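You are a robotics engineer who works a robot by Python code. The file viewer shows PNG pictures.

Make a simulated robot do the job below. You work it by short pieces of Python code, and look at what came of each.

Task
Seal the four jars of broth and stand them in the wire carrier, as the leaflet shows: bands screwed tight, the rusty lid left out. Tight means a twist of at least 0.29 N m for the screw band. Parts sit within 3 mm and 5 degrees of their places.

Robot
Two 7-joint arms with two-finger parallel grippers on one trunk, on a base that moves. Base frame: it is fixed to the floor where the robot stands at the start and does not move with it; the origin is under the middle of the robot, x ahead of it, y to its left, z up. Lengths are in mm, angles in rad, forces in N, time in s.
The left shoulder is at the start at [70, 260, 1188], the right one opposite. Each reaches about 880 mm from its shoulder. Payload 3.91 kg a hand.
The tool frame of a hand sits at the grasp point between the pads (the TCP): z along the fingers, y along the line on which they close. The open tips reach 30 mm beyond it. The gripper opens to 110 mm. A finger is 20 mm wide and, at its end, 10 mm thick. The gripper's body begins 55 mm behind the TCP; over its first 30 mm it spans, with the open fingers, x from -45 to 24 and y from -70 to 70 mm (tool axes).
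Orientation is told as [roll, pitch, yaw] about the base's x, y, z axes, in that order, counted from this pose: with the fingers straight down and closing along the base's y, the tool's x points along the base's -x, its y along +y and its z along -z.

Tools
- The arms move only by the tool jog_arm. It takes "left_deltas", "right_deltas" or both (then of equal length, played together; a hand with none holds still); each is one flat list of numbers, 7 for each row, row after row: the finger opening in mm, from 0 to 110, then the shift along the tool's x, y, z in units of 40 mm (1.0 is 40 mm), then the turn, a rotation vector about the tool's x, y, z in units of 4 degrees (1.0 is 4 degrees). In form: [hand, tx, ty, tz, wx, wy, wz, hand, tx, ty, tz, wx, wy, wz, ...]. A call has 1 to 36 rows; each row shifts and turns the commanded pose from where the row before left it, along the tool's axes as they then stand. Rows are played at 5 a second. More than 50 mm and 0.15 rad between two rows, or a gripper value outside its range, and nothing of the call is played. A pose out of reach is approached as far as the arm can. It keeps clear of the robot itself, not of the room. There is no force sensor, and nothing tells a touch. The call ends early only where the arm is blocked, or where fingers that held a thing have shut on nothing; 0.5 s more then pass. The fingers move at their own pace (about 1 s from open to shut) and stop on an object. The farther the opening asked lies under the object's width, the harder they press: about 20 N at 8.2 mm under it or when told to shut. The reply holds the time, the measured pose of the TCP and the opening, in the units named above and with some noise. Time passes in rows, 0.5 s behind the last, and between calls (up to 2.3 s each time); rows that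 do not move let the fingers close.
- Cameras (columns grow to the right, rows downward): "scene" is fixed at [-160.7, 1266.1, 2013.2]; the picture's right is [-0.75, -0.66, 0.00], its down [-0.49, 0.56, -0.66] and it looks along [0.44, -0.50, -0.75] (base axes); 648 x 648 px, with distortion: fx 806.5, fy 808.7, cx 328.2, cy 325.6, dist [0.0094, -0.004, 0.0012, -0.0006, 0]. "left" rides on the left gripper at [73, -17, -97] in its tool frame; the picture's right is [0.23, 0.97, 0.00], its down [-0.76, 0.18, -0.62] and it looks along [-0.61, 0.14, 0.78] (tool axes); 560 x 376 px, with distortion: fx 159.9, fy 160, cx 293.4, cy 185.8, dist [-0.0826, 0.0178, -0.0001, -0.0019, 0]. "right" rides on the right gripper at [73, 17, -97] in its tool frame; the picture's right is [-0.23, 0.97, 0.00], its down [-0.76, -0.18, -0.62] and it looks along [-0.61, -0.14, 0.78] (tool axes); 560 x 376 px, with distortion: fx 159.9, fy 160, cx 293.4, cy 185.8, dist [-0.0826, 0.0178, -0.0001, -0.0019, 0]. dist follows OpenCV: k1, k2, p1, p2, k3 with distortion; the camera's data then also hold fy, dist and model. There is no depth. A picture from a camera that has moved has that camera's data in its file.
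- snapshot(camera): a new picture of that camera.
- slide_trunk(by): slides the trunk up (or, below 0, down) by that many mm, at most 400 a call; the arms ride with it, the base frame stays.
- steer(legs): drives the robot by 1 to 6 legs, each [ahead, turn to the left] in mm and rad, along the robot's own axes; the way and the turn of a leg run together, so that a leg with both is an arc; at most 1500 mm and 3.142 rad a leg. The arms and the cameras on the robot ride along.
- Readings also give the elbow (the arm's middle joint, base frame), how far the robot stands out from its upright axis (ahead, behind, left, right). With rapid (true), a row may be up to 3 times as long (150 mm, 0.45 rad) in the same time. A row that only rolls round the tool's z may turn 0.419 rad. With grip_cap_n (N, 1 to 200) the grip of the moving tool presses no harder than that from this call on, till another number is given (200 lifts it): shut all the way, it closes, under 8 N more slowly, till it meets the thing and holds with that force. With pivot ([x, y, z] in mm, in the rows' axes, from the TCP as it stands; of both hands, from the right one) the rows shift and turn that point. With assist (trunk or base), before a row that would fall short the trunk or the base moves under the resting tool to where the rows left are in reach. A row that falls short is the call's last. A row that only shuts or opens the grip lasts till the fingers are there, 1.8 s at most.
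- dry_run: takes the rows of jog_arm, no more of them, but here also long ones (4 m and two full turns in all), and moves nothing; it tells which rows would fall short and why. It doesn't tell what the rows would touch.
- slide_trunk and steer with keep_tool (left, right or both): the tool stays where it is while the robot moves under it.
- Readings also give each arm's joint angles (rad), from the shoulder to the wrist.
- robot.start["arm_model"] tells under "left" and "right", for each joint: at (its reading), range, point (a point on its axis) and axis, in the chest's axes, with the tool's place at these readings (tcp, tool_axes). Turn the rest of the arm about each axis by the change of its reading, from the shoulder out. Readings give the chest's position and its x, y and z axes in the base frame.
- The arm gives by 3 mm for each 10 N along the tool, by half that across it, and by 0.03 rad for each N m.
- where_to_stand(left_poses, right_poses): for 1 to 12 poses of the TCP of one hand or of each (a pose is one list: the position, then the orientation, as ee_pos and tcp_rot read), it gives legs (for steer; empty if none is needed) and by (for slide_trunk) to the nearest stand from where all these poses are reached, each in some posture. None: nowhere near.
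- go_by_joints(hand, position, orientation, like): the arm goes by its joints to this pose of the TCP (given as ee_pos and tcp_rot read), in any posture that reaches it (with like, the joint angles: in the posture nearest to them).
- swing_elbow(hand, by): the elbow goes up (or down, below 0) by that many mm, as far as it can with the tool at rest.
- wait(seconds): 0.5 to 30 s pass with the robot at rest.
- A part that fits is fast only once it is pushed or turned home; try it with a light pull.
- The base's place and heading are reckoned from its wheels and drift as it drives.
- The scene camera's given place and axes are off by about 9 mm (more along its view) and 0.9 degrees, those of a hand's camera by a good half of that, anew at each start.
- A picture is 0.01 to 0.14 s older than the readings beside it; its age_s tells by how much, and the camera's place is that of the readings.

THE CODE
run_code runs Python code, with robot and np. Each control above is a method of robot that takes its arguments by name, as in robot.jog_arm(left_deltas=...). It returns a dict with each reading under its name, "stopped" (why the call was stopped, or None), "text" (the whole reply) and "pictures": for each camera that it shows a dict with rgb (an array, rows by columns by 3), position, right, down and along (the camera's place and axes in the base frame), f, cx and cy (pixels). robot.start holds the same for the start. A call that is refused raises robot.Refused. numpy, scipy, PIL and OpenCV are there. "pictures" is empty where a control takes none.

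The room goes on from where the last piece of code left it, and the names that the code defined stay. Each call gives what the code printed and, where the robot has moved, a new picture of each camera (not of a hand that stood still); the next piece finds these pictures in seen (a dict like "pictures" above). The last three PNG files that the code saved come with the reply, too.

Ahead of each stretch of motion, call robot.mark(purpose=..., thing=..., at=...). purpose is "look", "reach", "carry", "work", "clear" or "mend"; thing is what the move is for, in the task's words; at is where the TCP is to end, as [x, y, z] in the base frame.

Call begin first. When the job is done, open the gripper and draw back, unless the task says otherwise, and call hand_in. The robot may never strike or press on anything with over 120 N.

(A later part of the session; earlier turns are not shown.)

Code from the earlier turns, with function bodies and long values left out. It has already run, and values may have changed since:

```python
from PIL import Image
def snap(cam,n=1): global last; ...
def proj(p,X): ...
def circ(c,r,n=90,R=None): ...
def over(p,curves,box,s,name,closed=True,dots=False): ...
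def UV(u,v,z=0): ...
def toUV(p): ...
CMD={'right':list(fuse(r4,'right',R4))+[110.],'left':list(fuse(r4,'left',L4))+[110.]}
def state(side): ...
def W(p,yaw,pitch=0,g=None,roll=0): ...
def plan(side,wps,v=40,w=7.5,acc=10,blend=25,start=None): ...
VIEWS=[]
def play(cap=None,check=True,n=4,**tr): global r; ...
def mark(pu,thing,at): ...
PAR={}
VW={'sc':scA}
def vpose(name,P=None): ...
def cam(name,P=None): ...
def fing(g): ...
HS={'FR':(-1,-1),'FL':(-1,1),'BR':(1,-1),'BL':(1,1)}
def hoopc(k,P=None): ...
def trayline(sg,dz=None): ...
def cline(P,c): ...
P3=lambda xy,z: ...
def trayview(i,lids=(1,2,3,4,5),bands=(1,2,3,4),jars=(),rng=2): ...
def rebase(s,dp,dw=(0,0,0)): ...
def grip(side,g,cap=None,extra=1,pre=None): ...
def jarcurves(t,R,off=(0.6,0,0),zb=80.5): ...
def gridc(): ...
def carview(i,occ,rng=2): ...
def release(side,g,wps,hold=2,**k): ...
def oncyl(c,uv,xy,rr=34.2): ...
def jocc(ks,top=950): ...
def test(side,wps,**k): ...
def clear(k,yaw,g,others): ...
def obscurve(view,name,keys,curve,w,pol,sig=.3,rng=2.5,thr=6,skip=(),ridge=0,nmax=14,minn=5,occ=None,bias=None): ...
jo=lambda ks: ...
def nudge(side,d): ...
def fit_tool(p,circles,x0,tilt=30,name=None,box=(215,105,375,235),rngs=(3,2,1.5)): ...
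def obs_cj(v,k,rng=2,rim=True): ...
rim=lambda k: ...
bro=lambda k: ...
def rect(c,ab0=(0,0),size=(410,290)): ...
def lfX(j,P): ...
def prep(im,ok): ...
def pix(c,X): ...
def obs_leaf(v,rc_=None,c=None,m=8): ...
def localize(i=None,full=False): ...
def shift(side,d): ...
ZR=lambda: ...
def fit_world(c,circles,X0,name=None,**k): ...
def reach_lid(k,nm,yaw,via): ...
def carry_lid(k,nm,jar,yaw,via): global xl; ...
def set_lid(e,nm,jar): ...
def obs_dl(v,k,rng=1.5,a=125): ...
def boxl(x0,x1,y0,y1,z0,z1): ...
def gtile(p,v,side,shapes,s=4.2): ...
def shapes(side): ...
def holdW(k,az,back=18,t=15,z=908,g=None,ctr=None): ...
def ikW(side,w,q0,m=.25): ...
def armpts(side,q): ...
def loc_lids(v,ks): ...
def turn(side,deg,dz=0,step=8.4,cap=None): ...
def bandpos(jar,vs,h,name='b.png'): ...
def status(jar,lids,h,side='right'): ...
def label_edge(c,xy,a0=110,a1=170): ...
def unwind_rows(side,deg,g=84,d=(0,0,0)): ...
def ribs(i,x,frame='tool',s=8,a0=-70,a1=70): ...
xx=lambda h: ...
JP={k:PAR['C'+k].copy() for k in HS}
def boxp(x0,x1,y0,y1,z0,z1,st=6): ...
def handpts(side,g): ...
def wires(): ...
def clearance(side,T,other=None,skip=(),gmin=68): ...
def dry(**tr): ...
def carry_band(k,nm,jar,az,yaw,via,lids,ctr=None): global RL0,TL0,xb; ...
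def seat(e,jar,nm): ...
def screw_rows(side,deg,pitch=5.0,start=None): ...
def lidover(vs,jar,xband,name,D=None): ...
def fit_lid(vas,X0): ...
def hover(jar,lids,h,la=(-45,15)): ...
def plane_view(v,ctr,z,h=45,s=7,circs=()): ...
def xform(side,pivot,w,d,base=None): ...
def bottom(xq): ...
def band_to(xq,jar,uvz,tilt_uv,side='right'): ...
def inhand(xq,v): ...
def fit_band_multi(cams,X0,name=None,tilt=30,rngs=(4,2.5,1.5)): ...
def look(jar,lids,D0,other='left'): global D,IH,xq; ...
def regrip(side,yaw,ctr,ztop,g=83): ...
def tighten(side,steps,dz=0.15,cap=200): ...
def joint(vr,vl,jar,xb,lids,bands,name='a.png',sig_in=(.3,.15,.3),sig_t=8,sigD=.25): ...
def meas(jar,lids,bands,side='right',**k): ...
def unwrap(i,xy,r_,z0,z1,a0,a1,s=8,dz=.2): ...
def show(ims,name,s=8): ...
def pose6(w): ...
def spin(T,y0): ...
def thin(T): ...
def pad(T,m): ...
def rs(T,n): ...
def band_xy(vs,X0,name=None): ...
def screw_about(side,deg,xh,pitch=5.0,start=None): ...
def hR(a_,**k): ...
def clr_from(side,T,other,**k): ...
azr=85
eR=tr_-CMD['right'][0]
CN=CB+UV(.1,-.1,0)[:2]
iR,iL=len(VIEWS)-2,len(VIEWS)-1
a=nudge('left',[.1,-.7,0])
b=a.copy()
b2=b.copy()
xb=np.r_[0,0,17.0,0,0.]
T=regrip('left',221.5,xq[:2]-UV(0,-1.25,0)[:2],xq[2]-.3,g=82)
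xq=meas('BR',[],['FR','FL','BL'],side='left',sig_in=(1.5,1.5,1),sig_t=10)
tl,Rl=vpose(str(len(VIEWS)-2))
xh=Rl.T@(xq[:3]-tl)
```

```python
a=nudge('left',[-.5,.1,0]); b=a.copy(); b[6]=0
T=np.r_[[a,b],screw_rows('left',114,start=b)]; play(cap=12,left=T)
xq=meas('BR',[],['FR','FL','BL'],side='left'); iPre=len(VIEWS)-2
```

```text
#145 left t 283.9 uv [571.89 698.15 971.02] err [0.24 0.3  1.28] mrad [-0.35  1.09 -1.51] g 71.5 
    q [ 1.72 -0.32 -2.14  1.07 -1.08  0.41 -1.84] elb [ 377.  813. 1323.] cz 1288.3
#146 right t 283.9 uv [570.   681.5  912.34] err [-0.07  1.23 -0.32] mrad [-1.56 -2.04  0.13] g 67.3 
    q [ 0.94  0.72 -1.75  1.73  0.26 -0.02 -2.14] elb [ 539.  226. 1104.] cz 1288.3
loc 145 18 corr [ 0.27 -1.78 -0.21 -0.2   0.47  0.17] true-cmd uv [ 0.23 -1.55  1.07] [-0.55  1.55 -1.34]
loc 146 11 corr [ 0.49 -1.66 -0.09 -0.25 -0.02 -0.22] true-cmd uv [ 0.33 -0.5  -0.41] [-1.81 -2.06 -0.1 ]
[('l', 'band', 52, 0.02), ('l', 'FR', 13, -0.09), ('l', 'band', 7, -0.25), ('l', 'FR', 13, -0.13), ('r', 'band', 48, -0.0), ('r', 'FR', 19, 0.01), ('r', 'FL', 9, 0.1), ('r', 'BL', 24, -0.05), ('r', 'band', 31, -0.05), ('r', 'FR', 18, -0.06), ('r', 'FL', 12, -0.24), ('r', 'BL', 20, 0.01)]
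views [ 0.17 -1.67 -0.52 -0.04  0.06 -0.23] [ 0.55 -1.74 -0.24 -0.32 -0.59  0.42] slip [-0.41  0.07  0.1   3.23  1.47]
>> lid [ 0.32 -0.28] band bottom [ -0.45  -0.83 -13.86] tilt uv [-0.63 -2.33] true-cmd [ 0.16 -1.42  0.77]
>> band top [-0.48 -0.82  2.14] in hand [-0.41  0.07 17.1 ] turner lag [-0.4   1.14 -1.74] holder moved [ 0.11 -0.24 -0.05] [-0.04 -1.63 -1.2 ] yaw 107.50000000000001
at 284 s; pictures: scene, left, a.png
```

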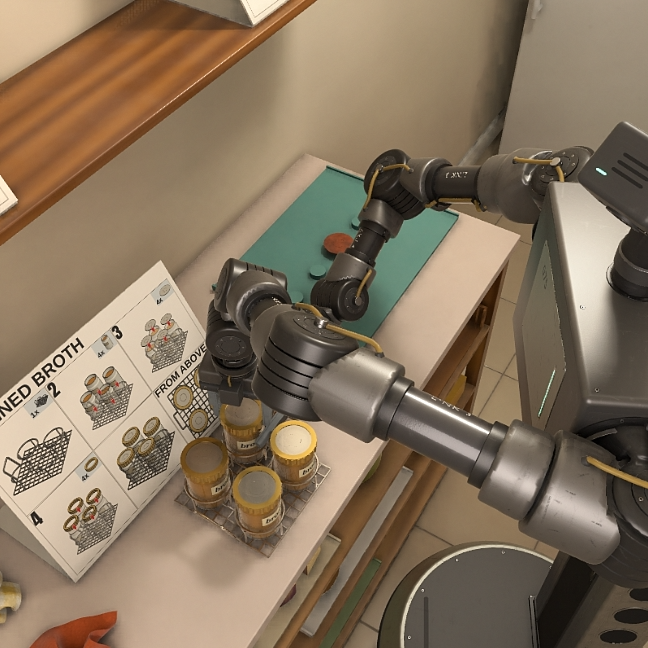

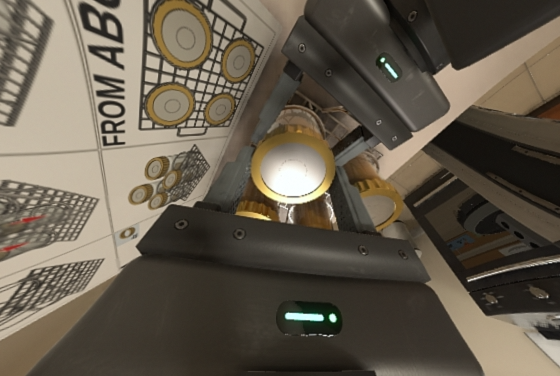

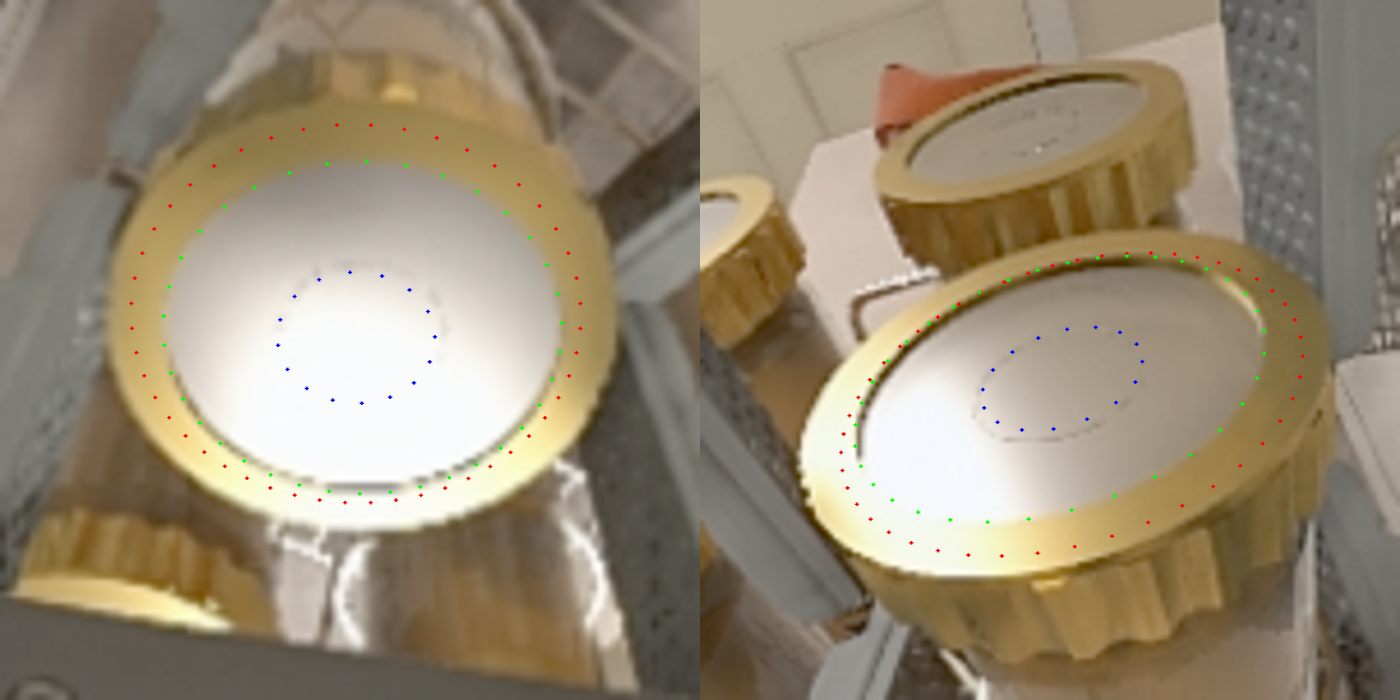

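```python
TL0,RL0=vpose(str(iPre+1))
mark('work','fourth screw band, turned tight',CMD['left'][0])
tighten('left',[3,5,5,4,3,2],dz=.05)
xq=meas('BR',[],['FR','FL','BL'],side='left')
```

```text
#147 left t 285.6 uv [572.53 697.35 970.19] err [ 1.01 -0.38  0.5 ] mrad [1.43 3.47 7.95] g 71.1 
    q [ 1.71 -0.32 -2.14  1.06 -1.08  0.41 -2.22] elb [ 377.  815. 1321.] cz 1287.6
#148 right t 285.6 uv [570.25 680.77 912.45] err [ 0.31  0.55 -0.21] mrad [-1.87 -1.77 -5.62] g 67.3 
    q [ 0.93  0.72 -1.75  1.73  0.27 -0.03 -2.14] elb [ 539.  226. 1104.] cz 1287.6
loc 147 13 corr [-0.31 -1.03  0.38 -0.74 -0.4   0.76] true-cmd uv [ 0.44 -1.51  0.88] [0.68 3.08 8.71]
loc 148 9 corr [ 0.33 -1.05 -0.27 -0.16  0.12 -0.52] true-cmd uv [ 0.54 -0.6  -0.48] [-2.03 -1.65 -6.14]
[('l', 'band', 53, -0.0), ('l', 'FR', 21, 0.02), ('l', 'band', 30, 0.01), ('l', 'FR', 18, -0.09), ('r', 'band', 51, 0.0), ('r', 'FR', 25, 0.01), ('r', 'FL', 4, 0.06), ('r', 'BL', 24, -0.1), ('r', 'band', 28, -0.02), ('r', 'FR', 18, -0.01), ('r', 'FL', 8, -0.1), ('r', 'BL', 18, 0.0)]
views [-0.35 -1.16 -0.09 -0.59 -1.05  1.19] [ 0.39 -1.18 -0.34 -0.16 -0.33 -0.19] slip [-0.31  0.09 -0.16  3.86  0.33]
>> lid [ 0.32 -0.28] band bottom [ -0.13  -1.05 -14.  ] tilt uv [ 0.64 -1.59] true-cmd [ 0.37 -1.63  0.41]
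>> band top [-0.16 -1.06  2.  ] in hand [-0.31  0.09 16.84] turner lag [0.83 2.42 9.14] holder moved [ 0.2  -0.16  0.02] [-0.14  0.53 -6.36] yaw 85.50000000000001
at 286 s; pictures: scene, left, a.png
```

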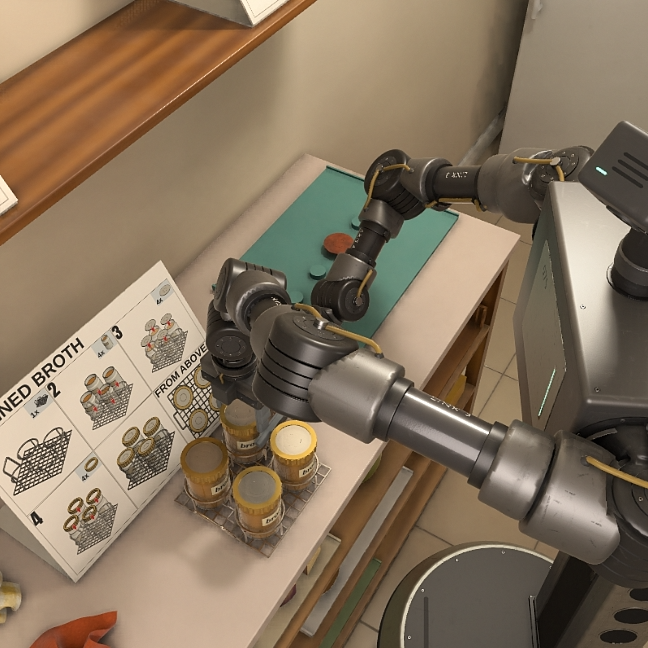

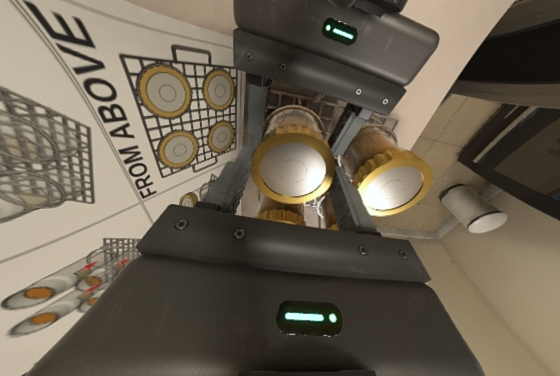

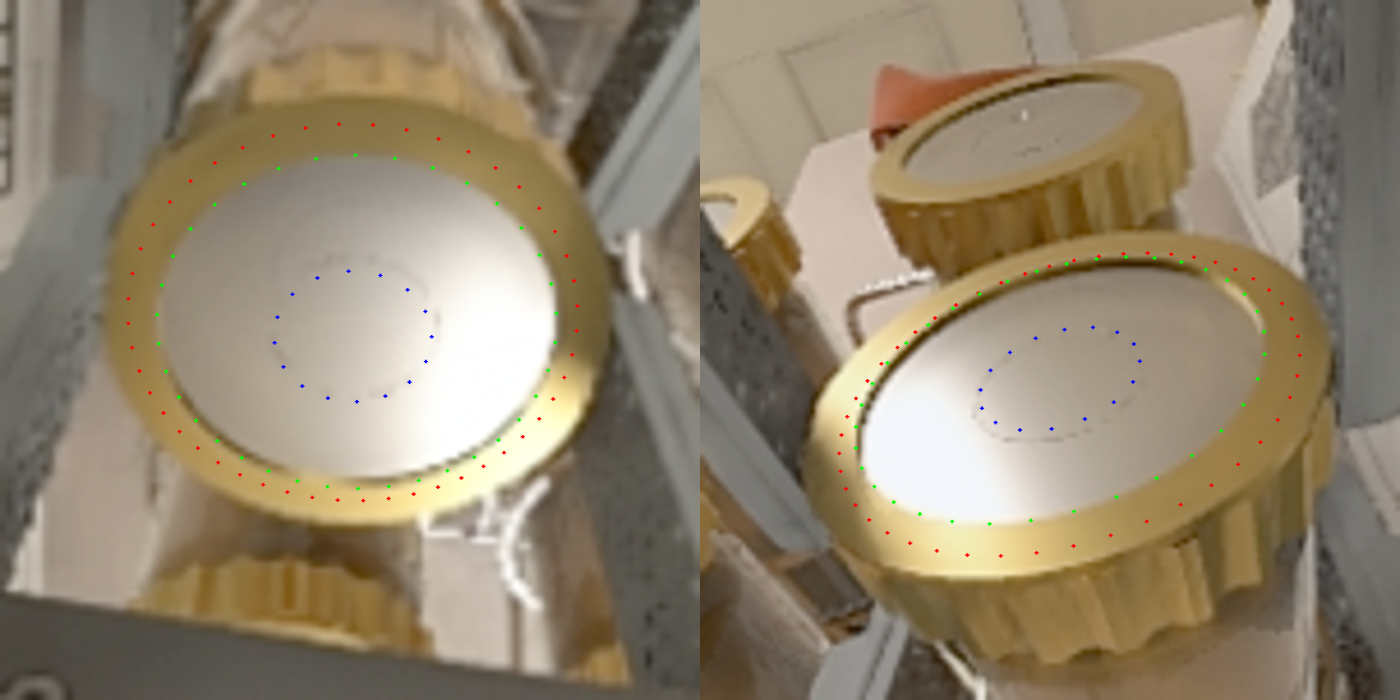

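```python
iA=len(VIEWS)-2; xqA=xq.copy()
tighten('left',[3,3,2],dz=.05)
xq=meas('BR',[],['FR','FL','BL'],side='left',name='c.png'); iB=len(VIEWS)-2
show([unwrap(iA+1,xqA[:2],36.8,934,956,215,335),unwrap(iB+1,xq[:2],36.8,934,956,215,335)],'a.png')
```

```text
#149 left t 286.4 uv [572.68 698.1  970.4 ] err [1.03 0.39 0.76] mrad [ 0.97  1.09 25.52] g 71.9 
    q [ 1.72 -0.33 -2.17  1.07 -1.05  0.42 -2.32] elb [ 375.  812. 1323.] cz 1287.6
#150 right t 286.4 uv [570.31 680.86 913.1 ] err [0.35 0.65 0.44] mrad [ -1.22  -1.75 -20.73] g 67.3 
    q [ 0.93  0.72 -1.75  1.74  0.28 -0.04 -2.14] elb [ 540.  222. 1100.] cz 1287.6
loc 149 10 corr [-0.28 -1.47  0.04 -0.05  0.2  -0.69] true-cmd uv [ 0.54 -1.2   0.79] [ 0.92  1.29 24.83]
loc 150 8 corr [ 0.07 -1.   -0.84 -0.6   0.32 -0.24] true-cmd uv [ 0.35 -0.42 -0.4 ] [ -1.82  -1.43 -20.97]
[('l', 'band', 53, 0.0), ('l', 'FR', 23, 0.03), ('l', 'band', 37, 0.01), ('l', 'FR', 16, -0.12), ('r', 'band', 52, 0.0), ('r', 'FR', 24, 0.01), ('r', 'FL', 5, 0.22), ('r', 'BL', 26, 0.01), ('r', 'band', 41, -0.01), ('r', 'FR', 17, -0.03), ('r', 'FL', 7, 0.29), ('r', 'BL', 19, -0.08)]
views [-0.35 -1.69 -0.34  0.06 -0.19 -0.43] [ 0.13 -1.15 -0.99 -0.37 -0.14  0.09] slip [-0.22  0.1  -0.14  0.52  0.31]
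>> lid [ 0.32 -0.28] band bottom [ -0.07  -0.89 -14.08] tilt uv [0.76 0.27] true-cmd [ 0.43 -1.4   0.41]
>> band top [-0.06 -0.9   1.92] in hand [-0.22  0.1  16.86] turner lag [ 1.03  0.89 25.09] holder moved [0.01 0.01 0.01] [  0.33   0.72 -21.19] yaw 77.50000000000001
at 286 s; pictures: scene, left, c.png, a.png
```

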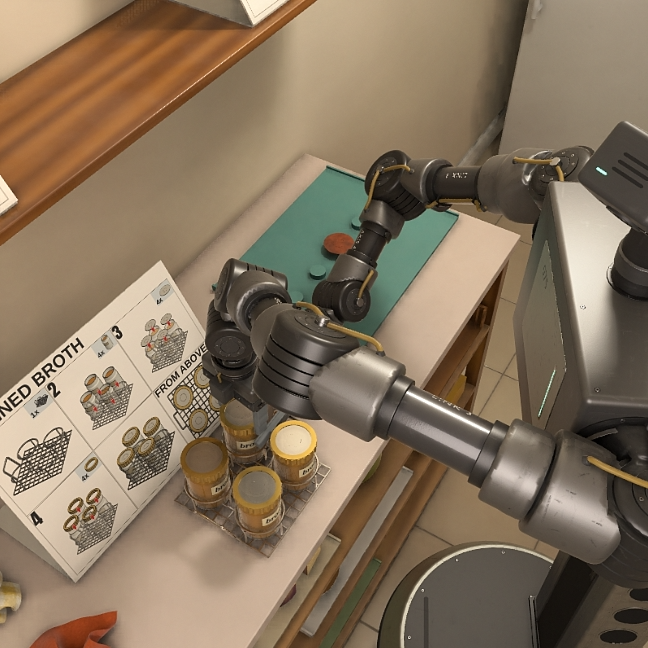

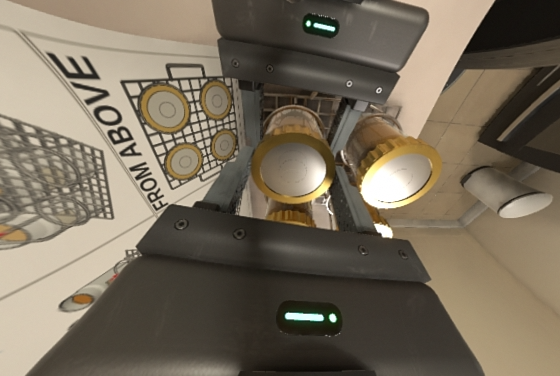

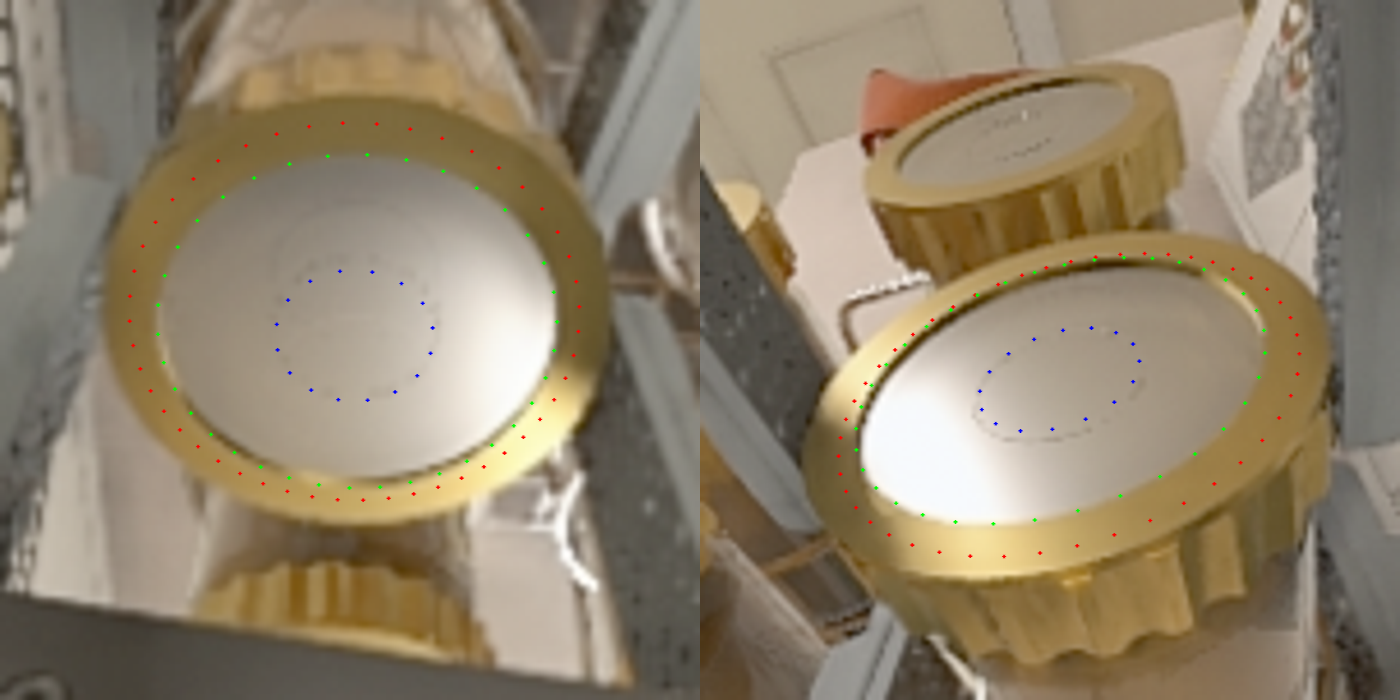

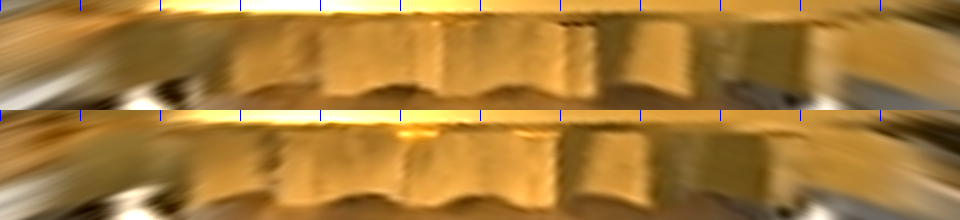

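```python
JP['BR']=xq[:2].copy(); VW['sc10']=snap('scene',8)
ims=[unwrap('sc10',JP[k],34.2,885,925,80,210) for k in ('BL','FL','FR','BR')]+[unwrap(121,PAR['CFR']+UV(-.43,-.11,0)[:2],34.2,885,925,80,210)]
show(ims,'a.png')
for k in ('BL','FL','FR'): print(k,label_edge(cam('sc10'),JP[k]))
print('BR',label_edge(cam('sc10'),JP['BR'],80,135))
print(dry(left=screw_rows('left',10)))
```

```text
BL 1.2203583562566127
FL -3.0296416437433873
FR -0.2796416437433873
BR -17.27964164374339
(2, 'every row is in reach')
at 286 s; pictures: scene, a.png
```

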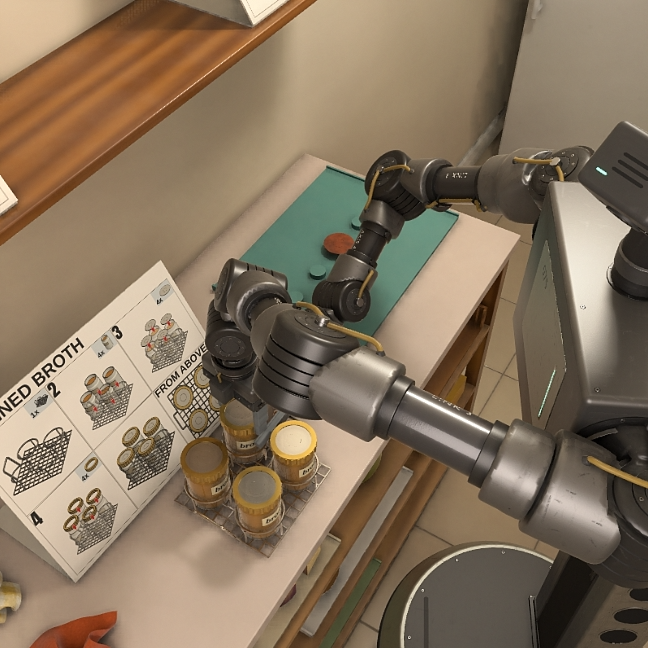

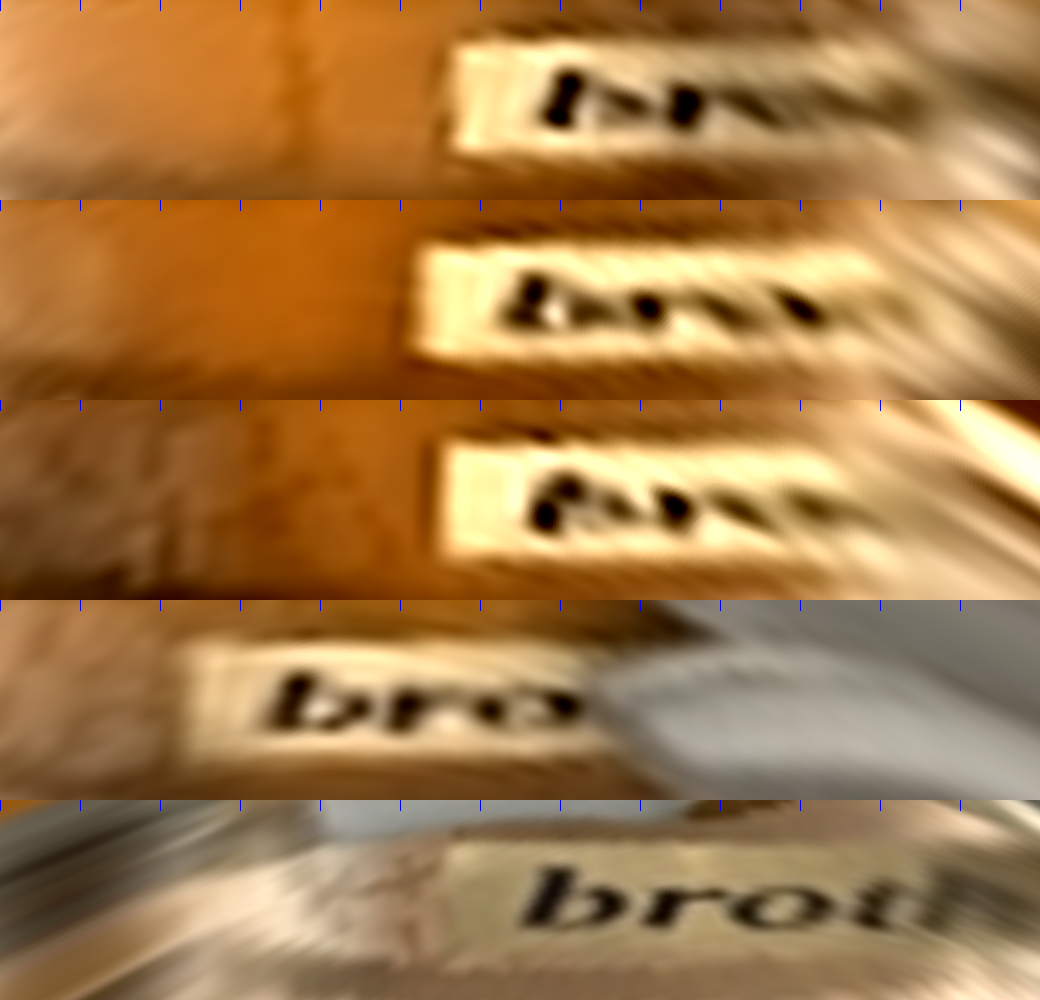

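```python
aR=state('right'); aR[6]=84; aL=state('left')
TR=np.r_[[aR]*2,plan('right',[hR(azr,back=125,ctr=CN-eR[:2])],start=aR,v=18,acc=5)]
b=shift('left',UV(-.1,.1,.4)); b[5]+=34.5
TL=np.r_[[aL]*3,plan('left',[b],v=30,w=6,acc=12)]
print(clearance('right',TR,TL))
mark('work','last jar of broth, label turned to the front',b[:3]); play(right=TR,left=TL); iR,iL=len(VIEWS)-2,len(VIEWS)-1
xq=joint(iL,iR,'BR',xb,[],['FR','FL','BL'],sig_in=(.8,.2,1.5),sig_t=30,name='b.png'); JP['BR']=xq[:2].copy(); print('top',toUV(xq[:3]-P3(hoopc('BR'),PAR['dz'][0])))
VW['sc11']=snap('scene',8); show([unwrap('sc11',JP[k],34.2,885,925,80,210) for k in ('BL','FL','FR','BR')],'a.png')
for k in HS: print(k,label_edge(cam('sc11'),JP[k],110,143))
```

```text
{'FR': (8.0, 2.5), 'FL': (61.2, 2.0), 'BR': (7.3, 0.5), 'BL': (58.6, 0.5), 'wire': (9.9, 2.0), 'top': (43.8, 2.0), 'leaf': (40.2, 0.5), 'hand': (16.6, 2.5)}
#151 right t 290.2 uv [560.55 578.75 939.49] err [-0.54  1.36 -0.87] mrad [-1.77 -0.76 -1.78] g 84.0 
    q [ 0.92  1.   -1.76  1.94  0.27  0.05 -2.19] elb [ 518.  130. 1142.] cz 1287.6
#152 left t 290.2 uv [572.04 696.73 970.42] err [ 0.75 -1.16  0.37] mrad [1.45 1.36 0.  ] g 71.8 
    q [ 1.67 -0.31 -2.05  1.03 -1.18  0.34 -1.83] elb [ 375.  817. 1308.] cz 1287.6
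loc 152 17 corr [ 0.26 -0.99  0.07  0.03  0.44  0.21] true-cmd uv [ 0.62 -2.3   0.44] [1.48 1.8  0.21]
loc 151 19 corr [ 0.39 -1.02  0.31  0.49 -0.21 -0.58] true-cmd uv [-0.09  0.36 -0.56] [-1.28 -0.97 -2.36]
[('l', 'band', 53, 0.01), ('l', 'FR', 11, 0.03), ('l', 'band', 4, -0.15), ('l', 'FR', 11, -0.11), ('r', 'band', 58, 0.01), ('r', 'FR', 25, -0.12), ('r', 'FL', 16, 0.11), ('r', 'BL', 24, -0.01), ('r', 'band', 30, 0.02), ('r', 'FR', 6, -1.03), ('r', 'FL', 13, -0.98), ('r', 'BL', 14, 0.11)]
views [ 0.41 -0.77 -0.12  0.19  0.13  0.09] [ 0.24 -1.07  0.21 -0.44 -1.04 -0.38] slip [-0.45  0.12  0.42 -3.39  1.8 ]
>> lid [ 0.32 -0.28] band bottom [ -0.08  -1.38 -14.39] tilt uv [-1.06  3.65] true-cmd [ 0.8  -2.11  0.25]
top [ 0.23 -0.54  1.61]
FR -0.2796416437433873
FL -3.0296416437433873
BR 1.4703583562566127
BL 1.2203583562566127
at 290 s; pictures: scene, right, left, b.png, a.png
```

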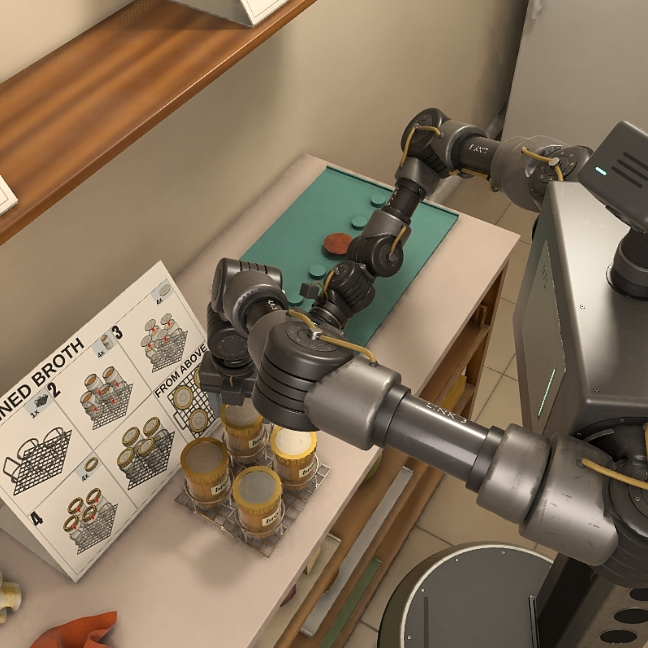

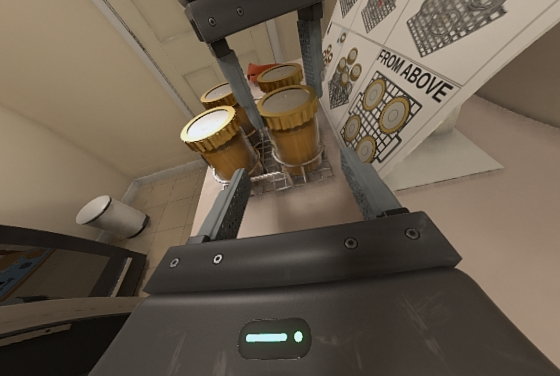

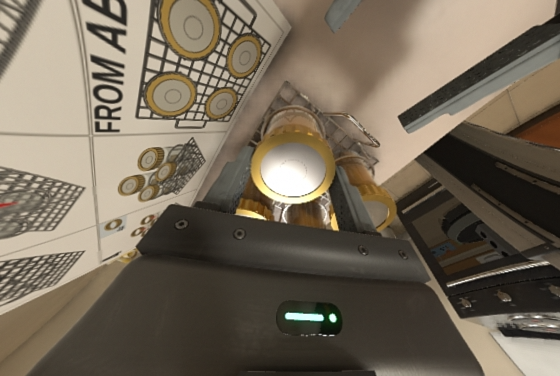

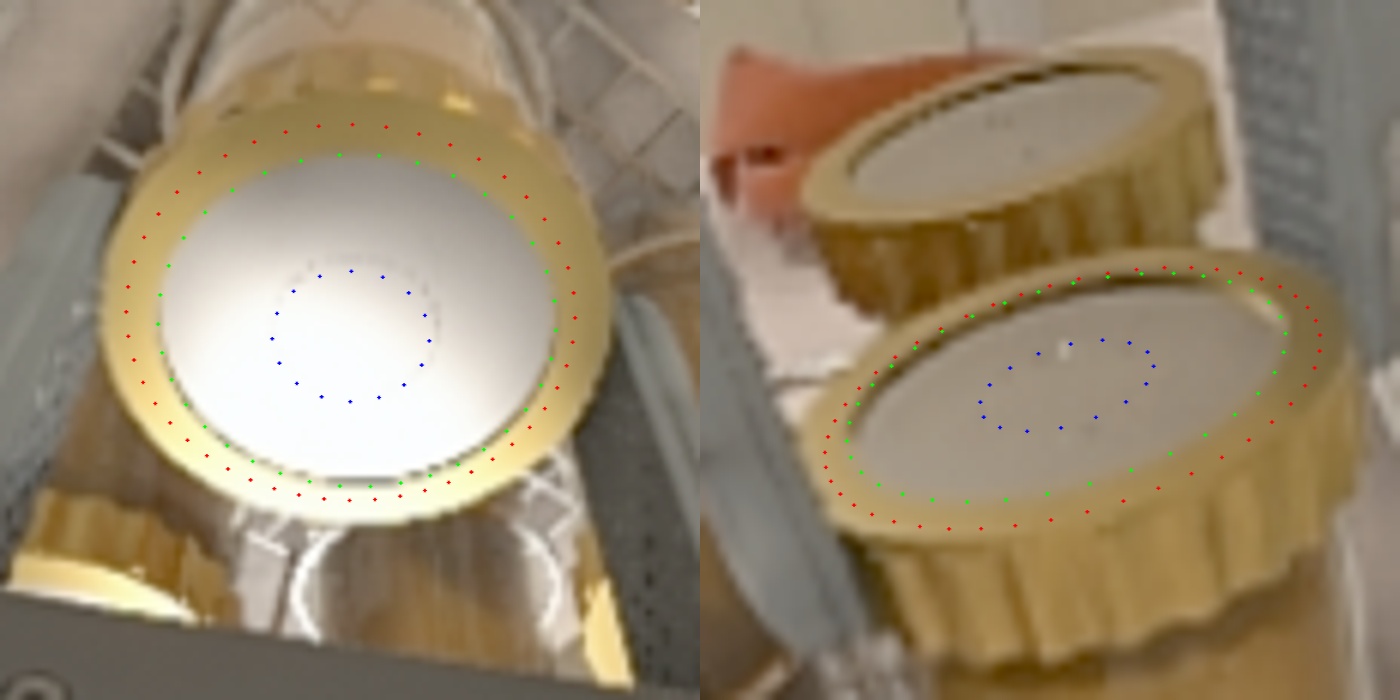

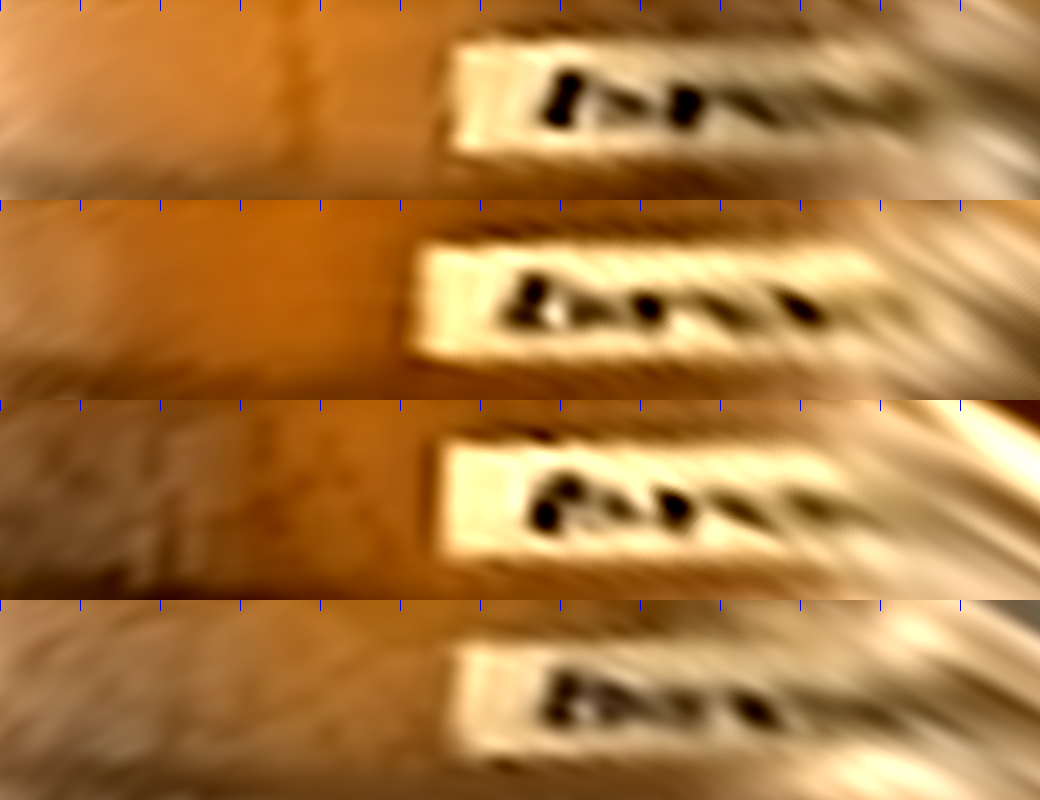

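```python
aL=state('left'); aL[6]=83
TL=np.r_[[aL]*2,plan('left',[shift('left',[0,0,42])*[1,1,1,1,1,1,np.nan],W(UV(490,775,1105),112,g=95)],start=aL,v=26,acc=8,blend=20)]
TR=np.r_[[state('right')]*2,plan('right',[hR(azr,back=175,ctr=CN-eR[:2],g=95)],v=12,acc=4)]
print(clearance('left',TL,TR),dry(left=TL,right=TR))
mark('clear','sealed jars in the wire carrier',TL[-1,:3]); play(right=TR,left=TL); iR,iL=len(VIEWS)-2,len(VIEWS)-1
vr,_,_=localize(iR); vl,_,_=localize(iL); VW['sc12']=snap('scene',8)
ims=[]
for k in HS:
    x,n_,e_=fit_band_multi([cam(vl),cam(vr)],P3(JP[k],PAR['dz'][0]+1.9),'t.png'); ims.append(np.array(Image.open('t.png').resize((800,400))))
    print(k,'band top from hoop centre, lid top',toUV(x[:3]-P3(hoopc(k),PAR['dz'][0])),'tilt mrad',x[3:],n_,e_)
Image.fromarray(np.concatenate([np.concatenate(ims[:2],1),np.concatenate(ims[2:],1)])).save('t.png')
c=cam(vl); m=proj(c,P3(PAR['car'],920)).round().astype(int)
over(c,[circ(hoopc(k),PAR['hoop'][2],40) for k in HS],(m[0]-75,max(m[1]-75,0),m[0]+75,m[1]+75),7,'a.png',dots=True)
c=cam(vr); m=proj(c,P3(PAR['car'],890)).round().astype(int)
over(c,[circ(hoopc(k),PAR['hoop'][2],40) for k in HS],(m[0]-75,max(m[1]-60,0),m[0]+75,m[1]+60),7,'b.png',dots=True); print(PAR['hoop'])
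```

```text
{'FR': (7.9, 3.0), 'FL': (54.9, 7.0), 'BR': (3.8, 0.5), 'BL': (32.6, 6.0), 'wire': (51.5, 2.0), 'top': (97.0, 0.5), 'leaf': (64.5, 2.0), 'hand': (57.3, 0.5)} (13, 'every row is in reach')
#153 right t 294.1 uv [555.61 530.29 953.55] err [-1.2   0.88  0.25] mrad [-1.02  1.24 -2.17] g 94.9 
    q [ 0.94  1.13 -1.81  2.01  0.3   0.12 -2.2 ] elb [ 502.   91. 1170.] cz 1287.2
#154 left t 294.1 uv [ 489.36  773.57 1105.42] err [-0.37 -1.52  0.42] mrad [-0.01  0.7  -1.  ] g 93.9 
    q [ 1.98  0.05 -1.91  1.65 -1.22  0.38 -1.62] elb [ 319.  939. 1425.] cz 1287.2
loc 153 17 corr [ 0.75 -0.5  -0.2  -0.22 -0.47 -1.25] true-cmd uv [-0.37  0.46  0.05] [-1.24  0.76 -3.42]
loc 154 18 corr [ 0.37 -0.52  0.05 -1.12 -1.03  1.17] true-cmd uv [-0.36 -2.    0.48] [-1.13 -0.33  0.16]
FR band top from hoop centre, lid top [0.26 1.13 3.04] tilt mrad [32.66 17.46] [60, 60, 52, 41] 0.12
FL band top from hoop centre, lid top [0.2  0.6  2.63] tilt mrad [12.48 30.  ] [60, 59, 53, 57] 0.19
BR band top from hoop centre, lid top [-0.03 -0.51  2.1 ] tilt mrad [4.52 2.48] [60, 28, 60, 41] 0.1
BL band top from hoop centre, lid top [-0.49  0.76  2.46] tilt mrad [-2.    6.67] [60, 60, 60, 29] 0.1
[880.37  49.93  37.86]
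at 294 s; pictures: scene, right, left, t.png, a.png, b.png
```

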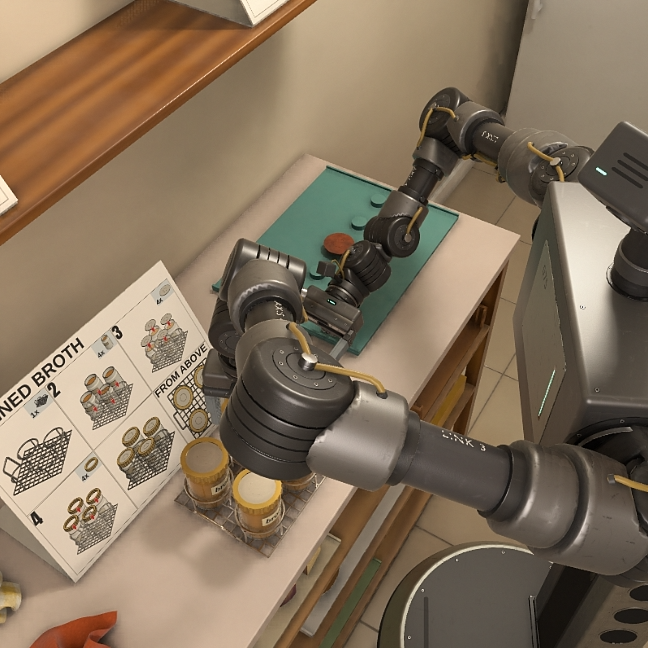

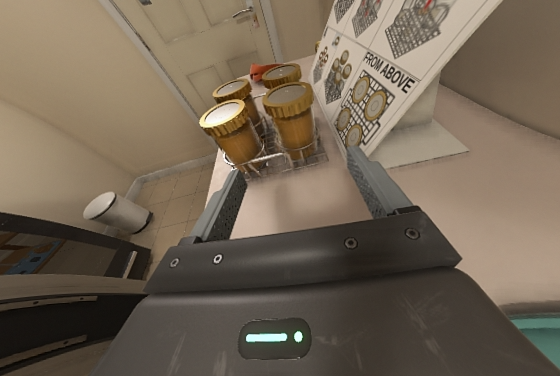

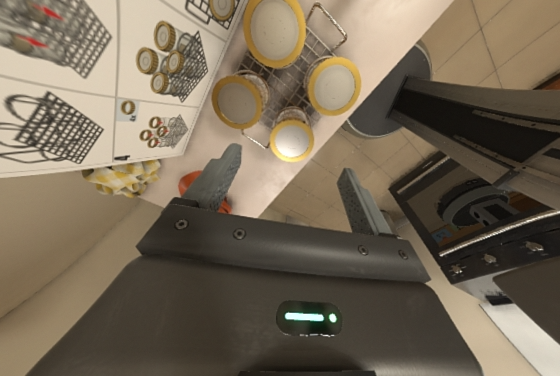

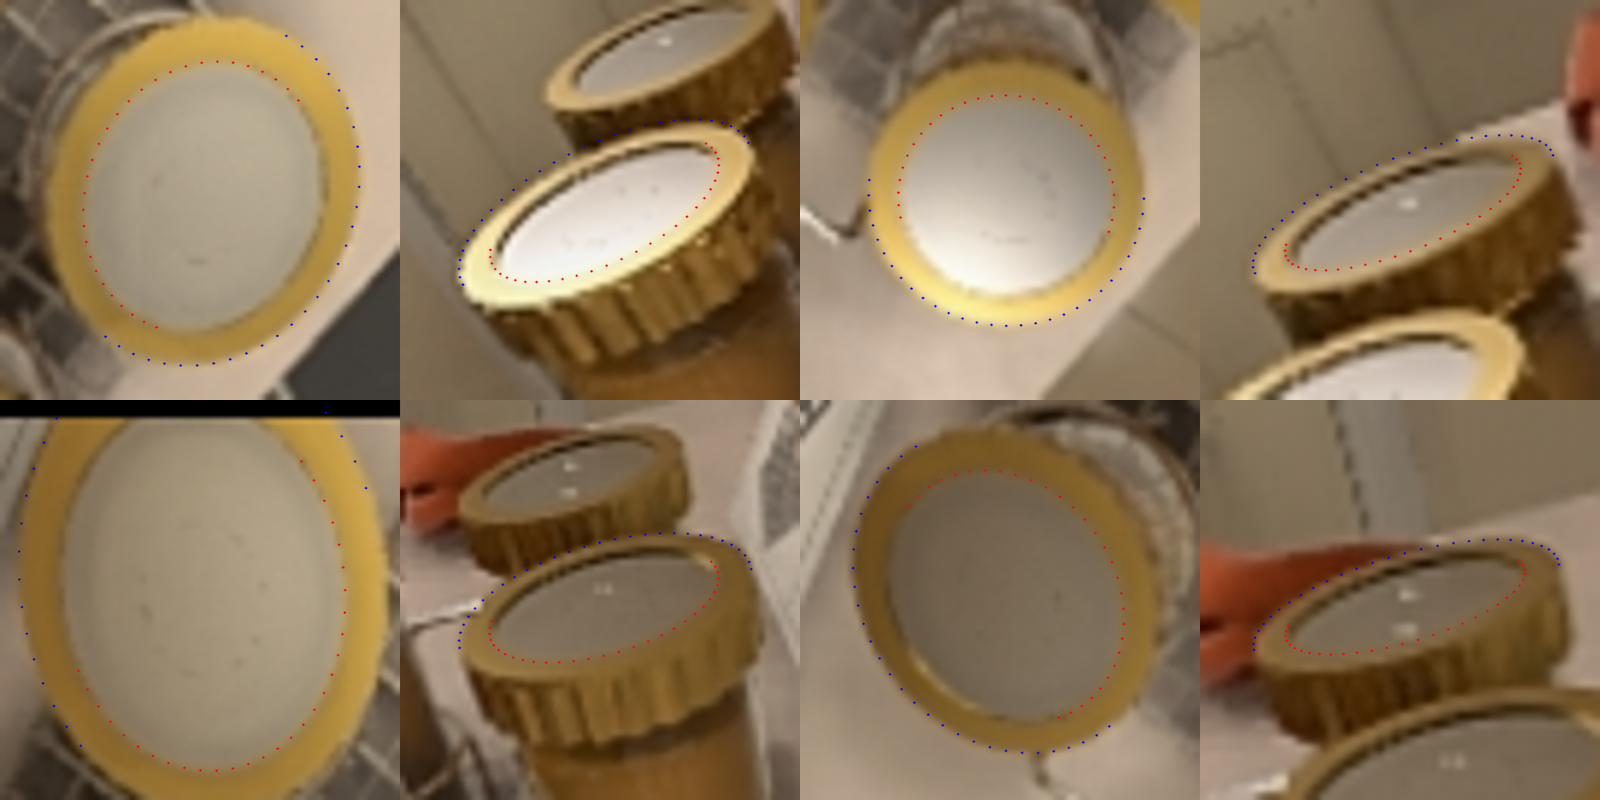

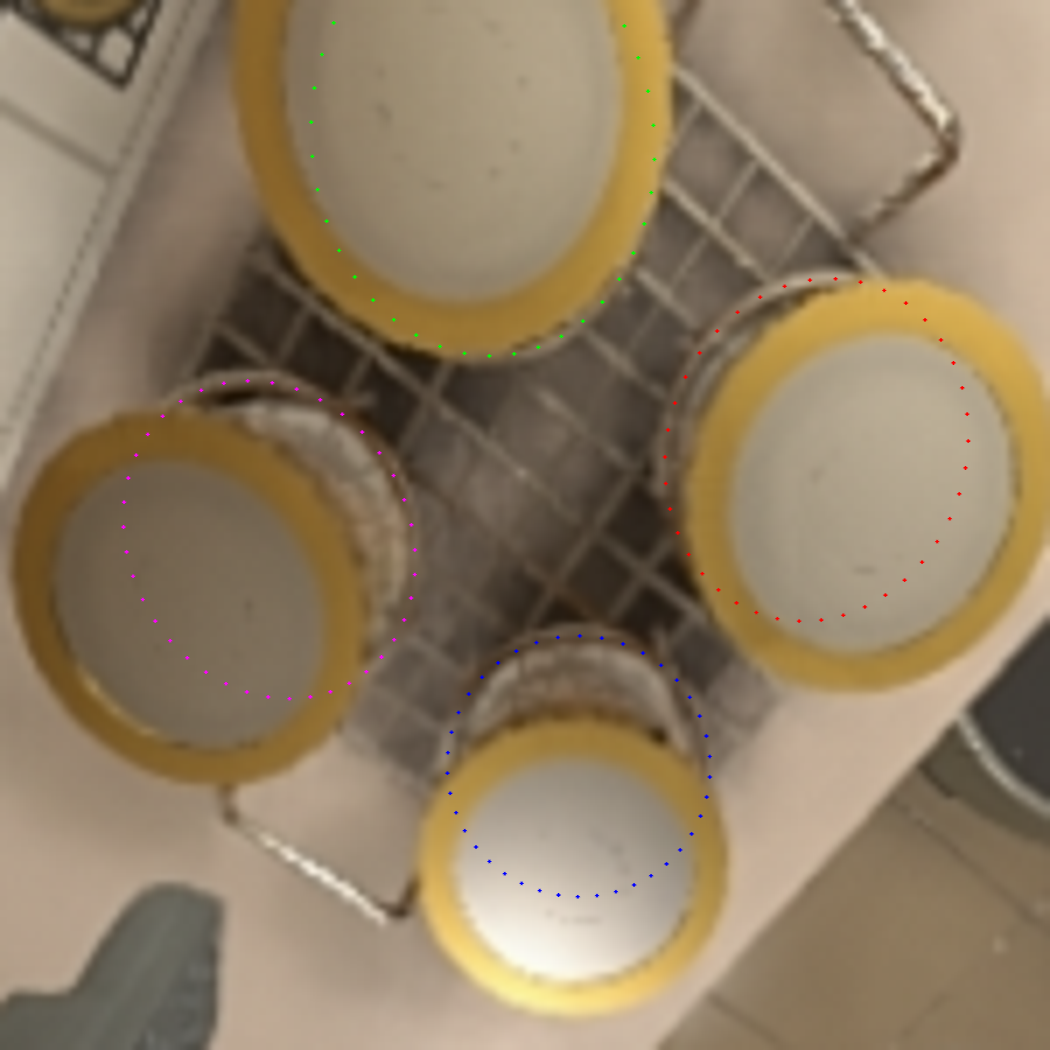

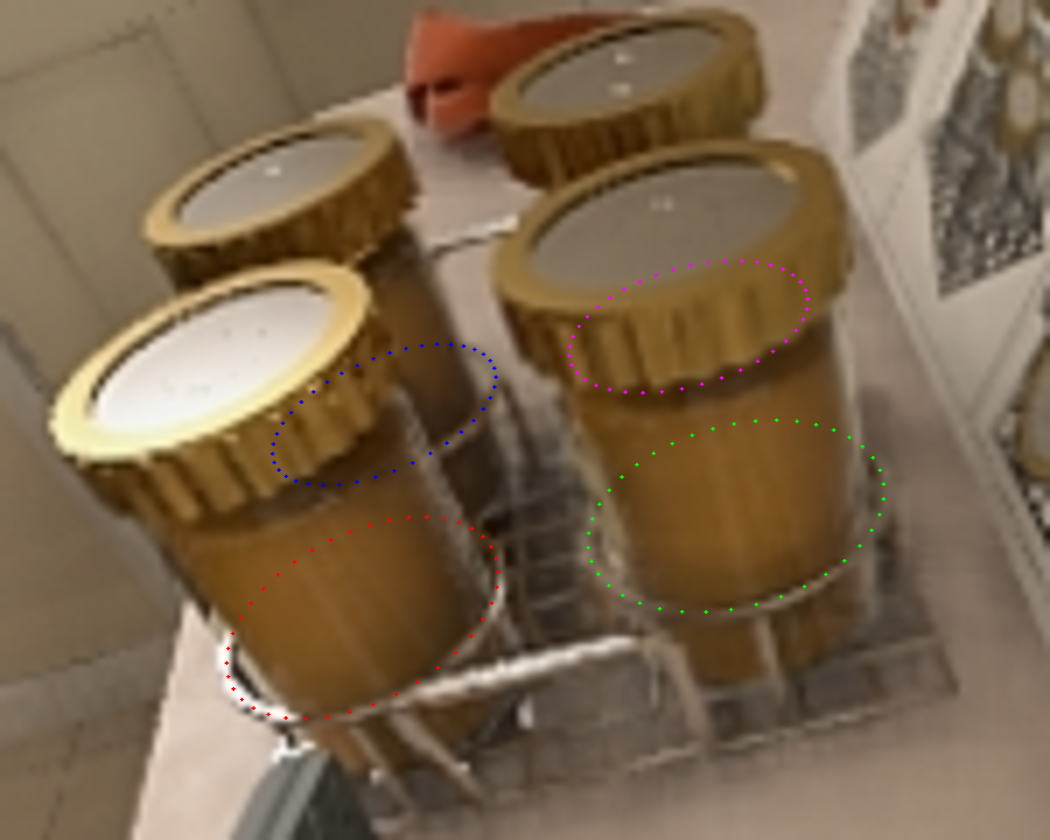

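```python
for k in ('FR','FL','BL'):
    x,n_,e_=fit_band_multi([cam(vl),cam('sc11')],P3(JP[k],PAR['dz'][0]+1.9)); print(k,toUV(x[:3]-P3(hoopc(k),PAR['dz'][0])),'tilt mrad',x[3:],n_,e_)
for k,vs in (('FR',['141','142']),('FL',['143','sc11'])):
    x,n_,e_=fit_band_multi([cam(v) for v in vs],P3(JP[k],PAR['dz'][0]+1.9)); print(k,vs,toUV(x[:3]-P3(hoopc(k),PAR['dz'][0])),'tilt mrad',x[3:],n_,e_)
Image.fromarray(np.concatenate([np.asarray(robot.start['pictures']['scene']['rgb']).astype(np.uint8),np.asarray(VW['sc12']['rgb']).astype(np.uint8)],1)).save('a.png')
```

```text
FR [0.05 1.24 1.95] tilt mrad [-2.21  4.56] [60, 60, 60, 30] 0.09
FL [0.07 0.81 1.94] tilt mrad [ 6.86 -0.73] [60, 59, 60, 60] 0.1
BL [-0.42  0.95  2.01] tilt mrad [-3.75 -3.83] [60, 60, 60, 58] 0.1
FR ['141', '142'] [0.12 1.23 1.68] tilt mrad [-2.25  2.14] [58, 23, 51, 37] 0.14
FL ['143', 'sc11'] [0.19 0.65 1.66] tilt mrad [0.12 1.41] [55, 59, 60, 60] 0.11
at 294 s; pictures: a.png
```

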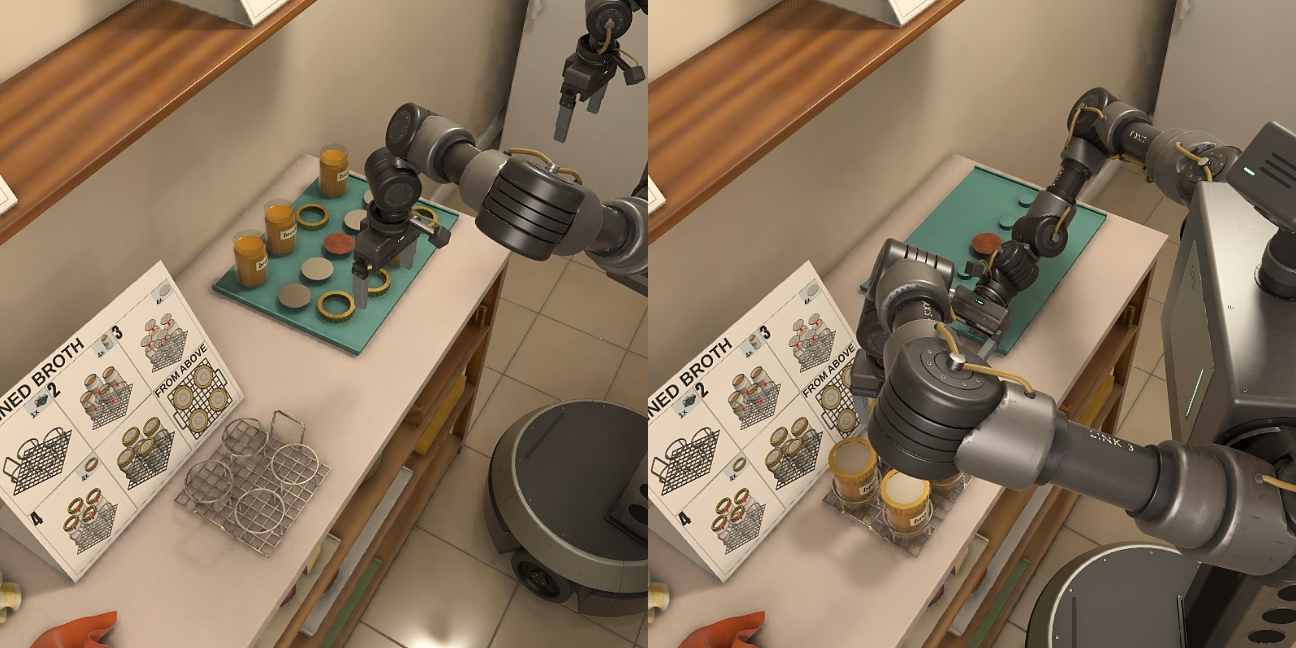

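Request:
hand_in()

```text
Handed in.
```

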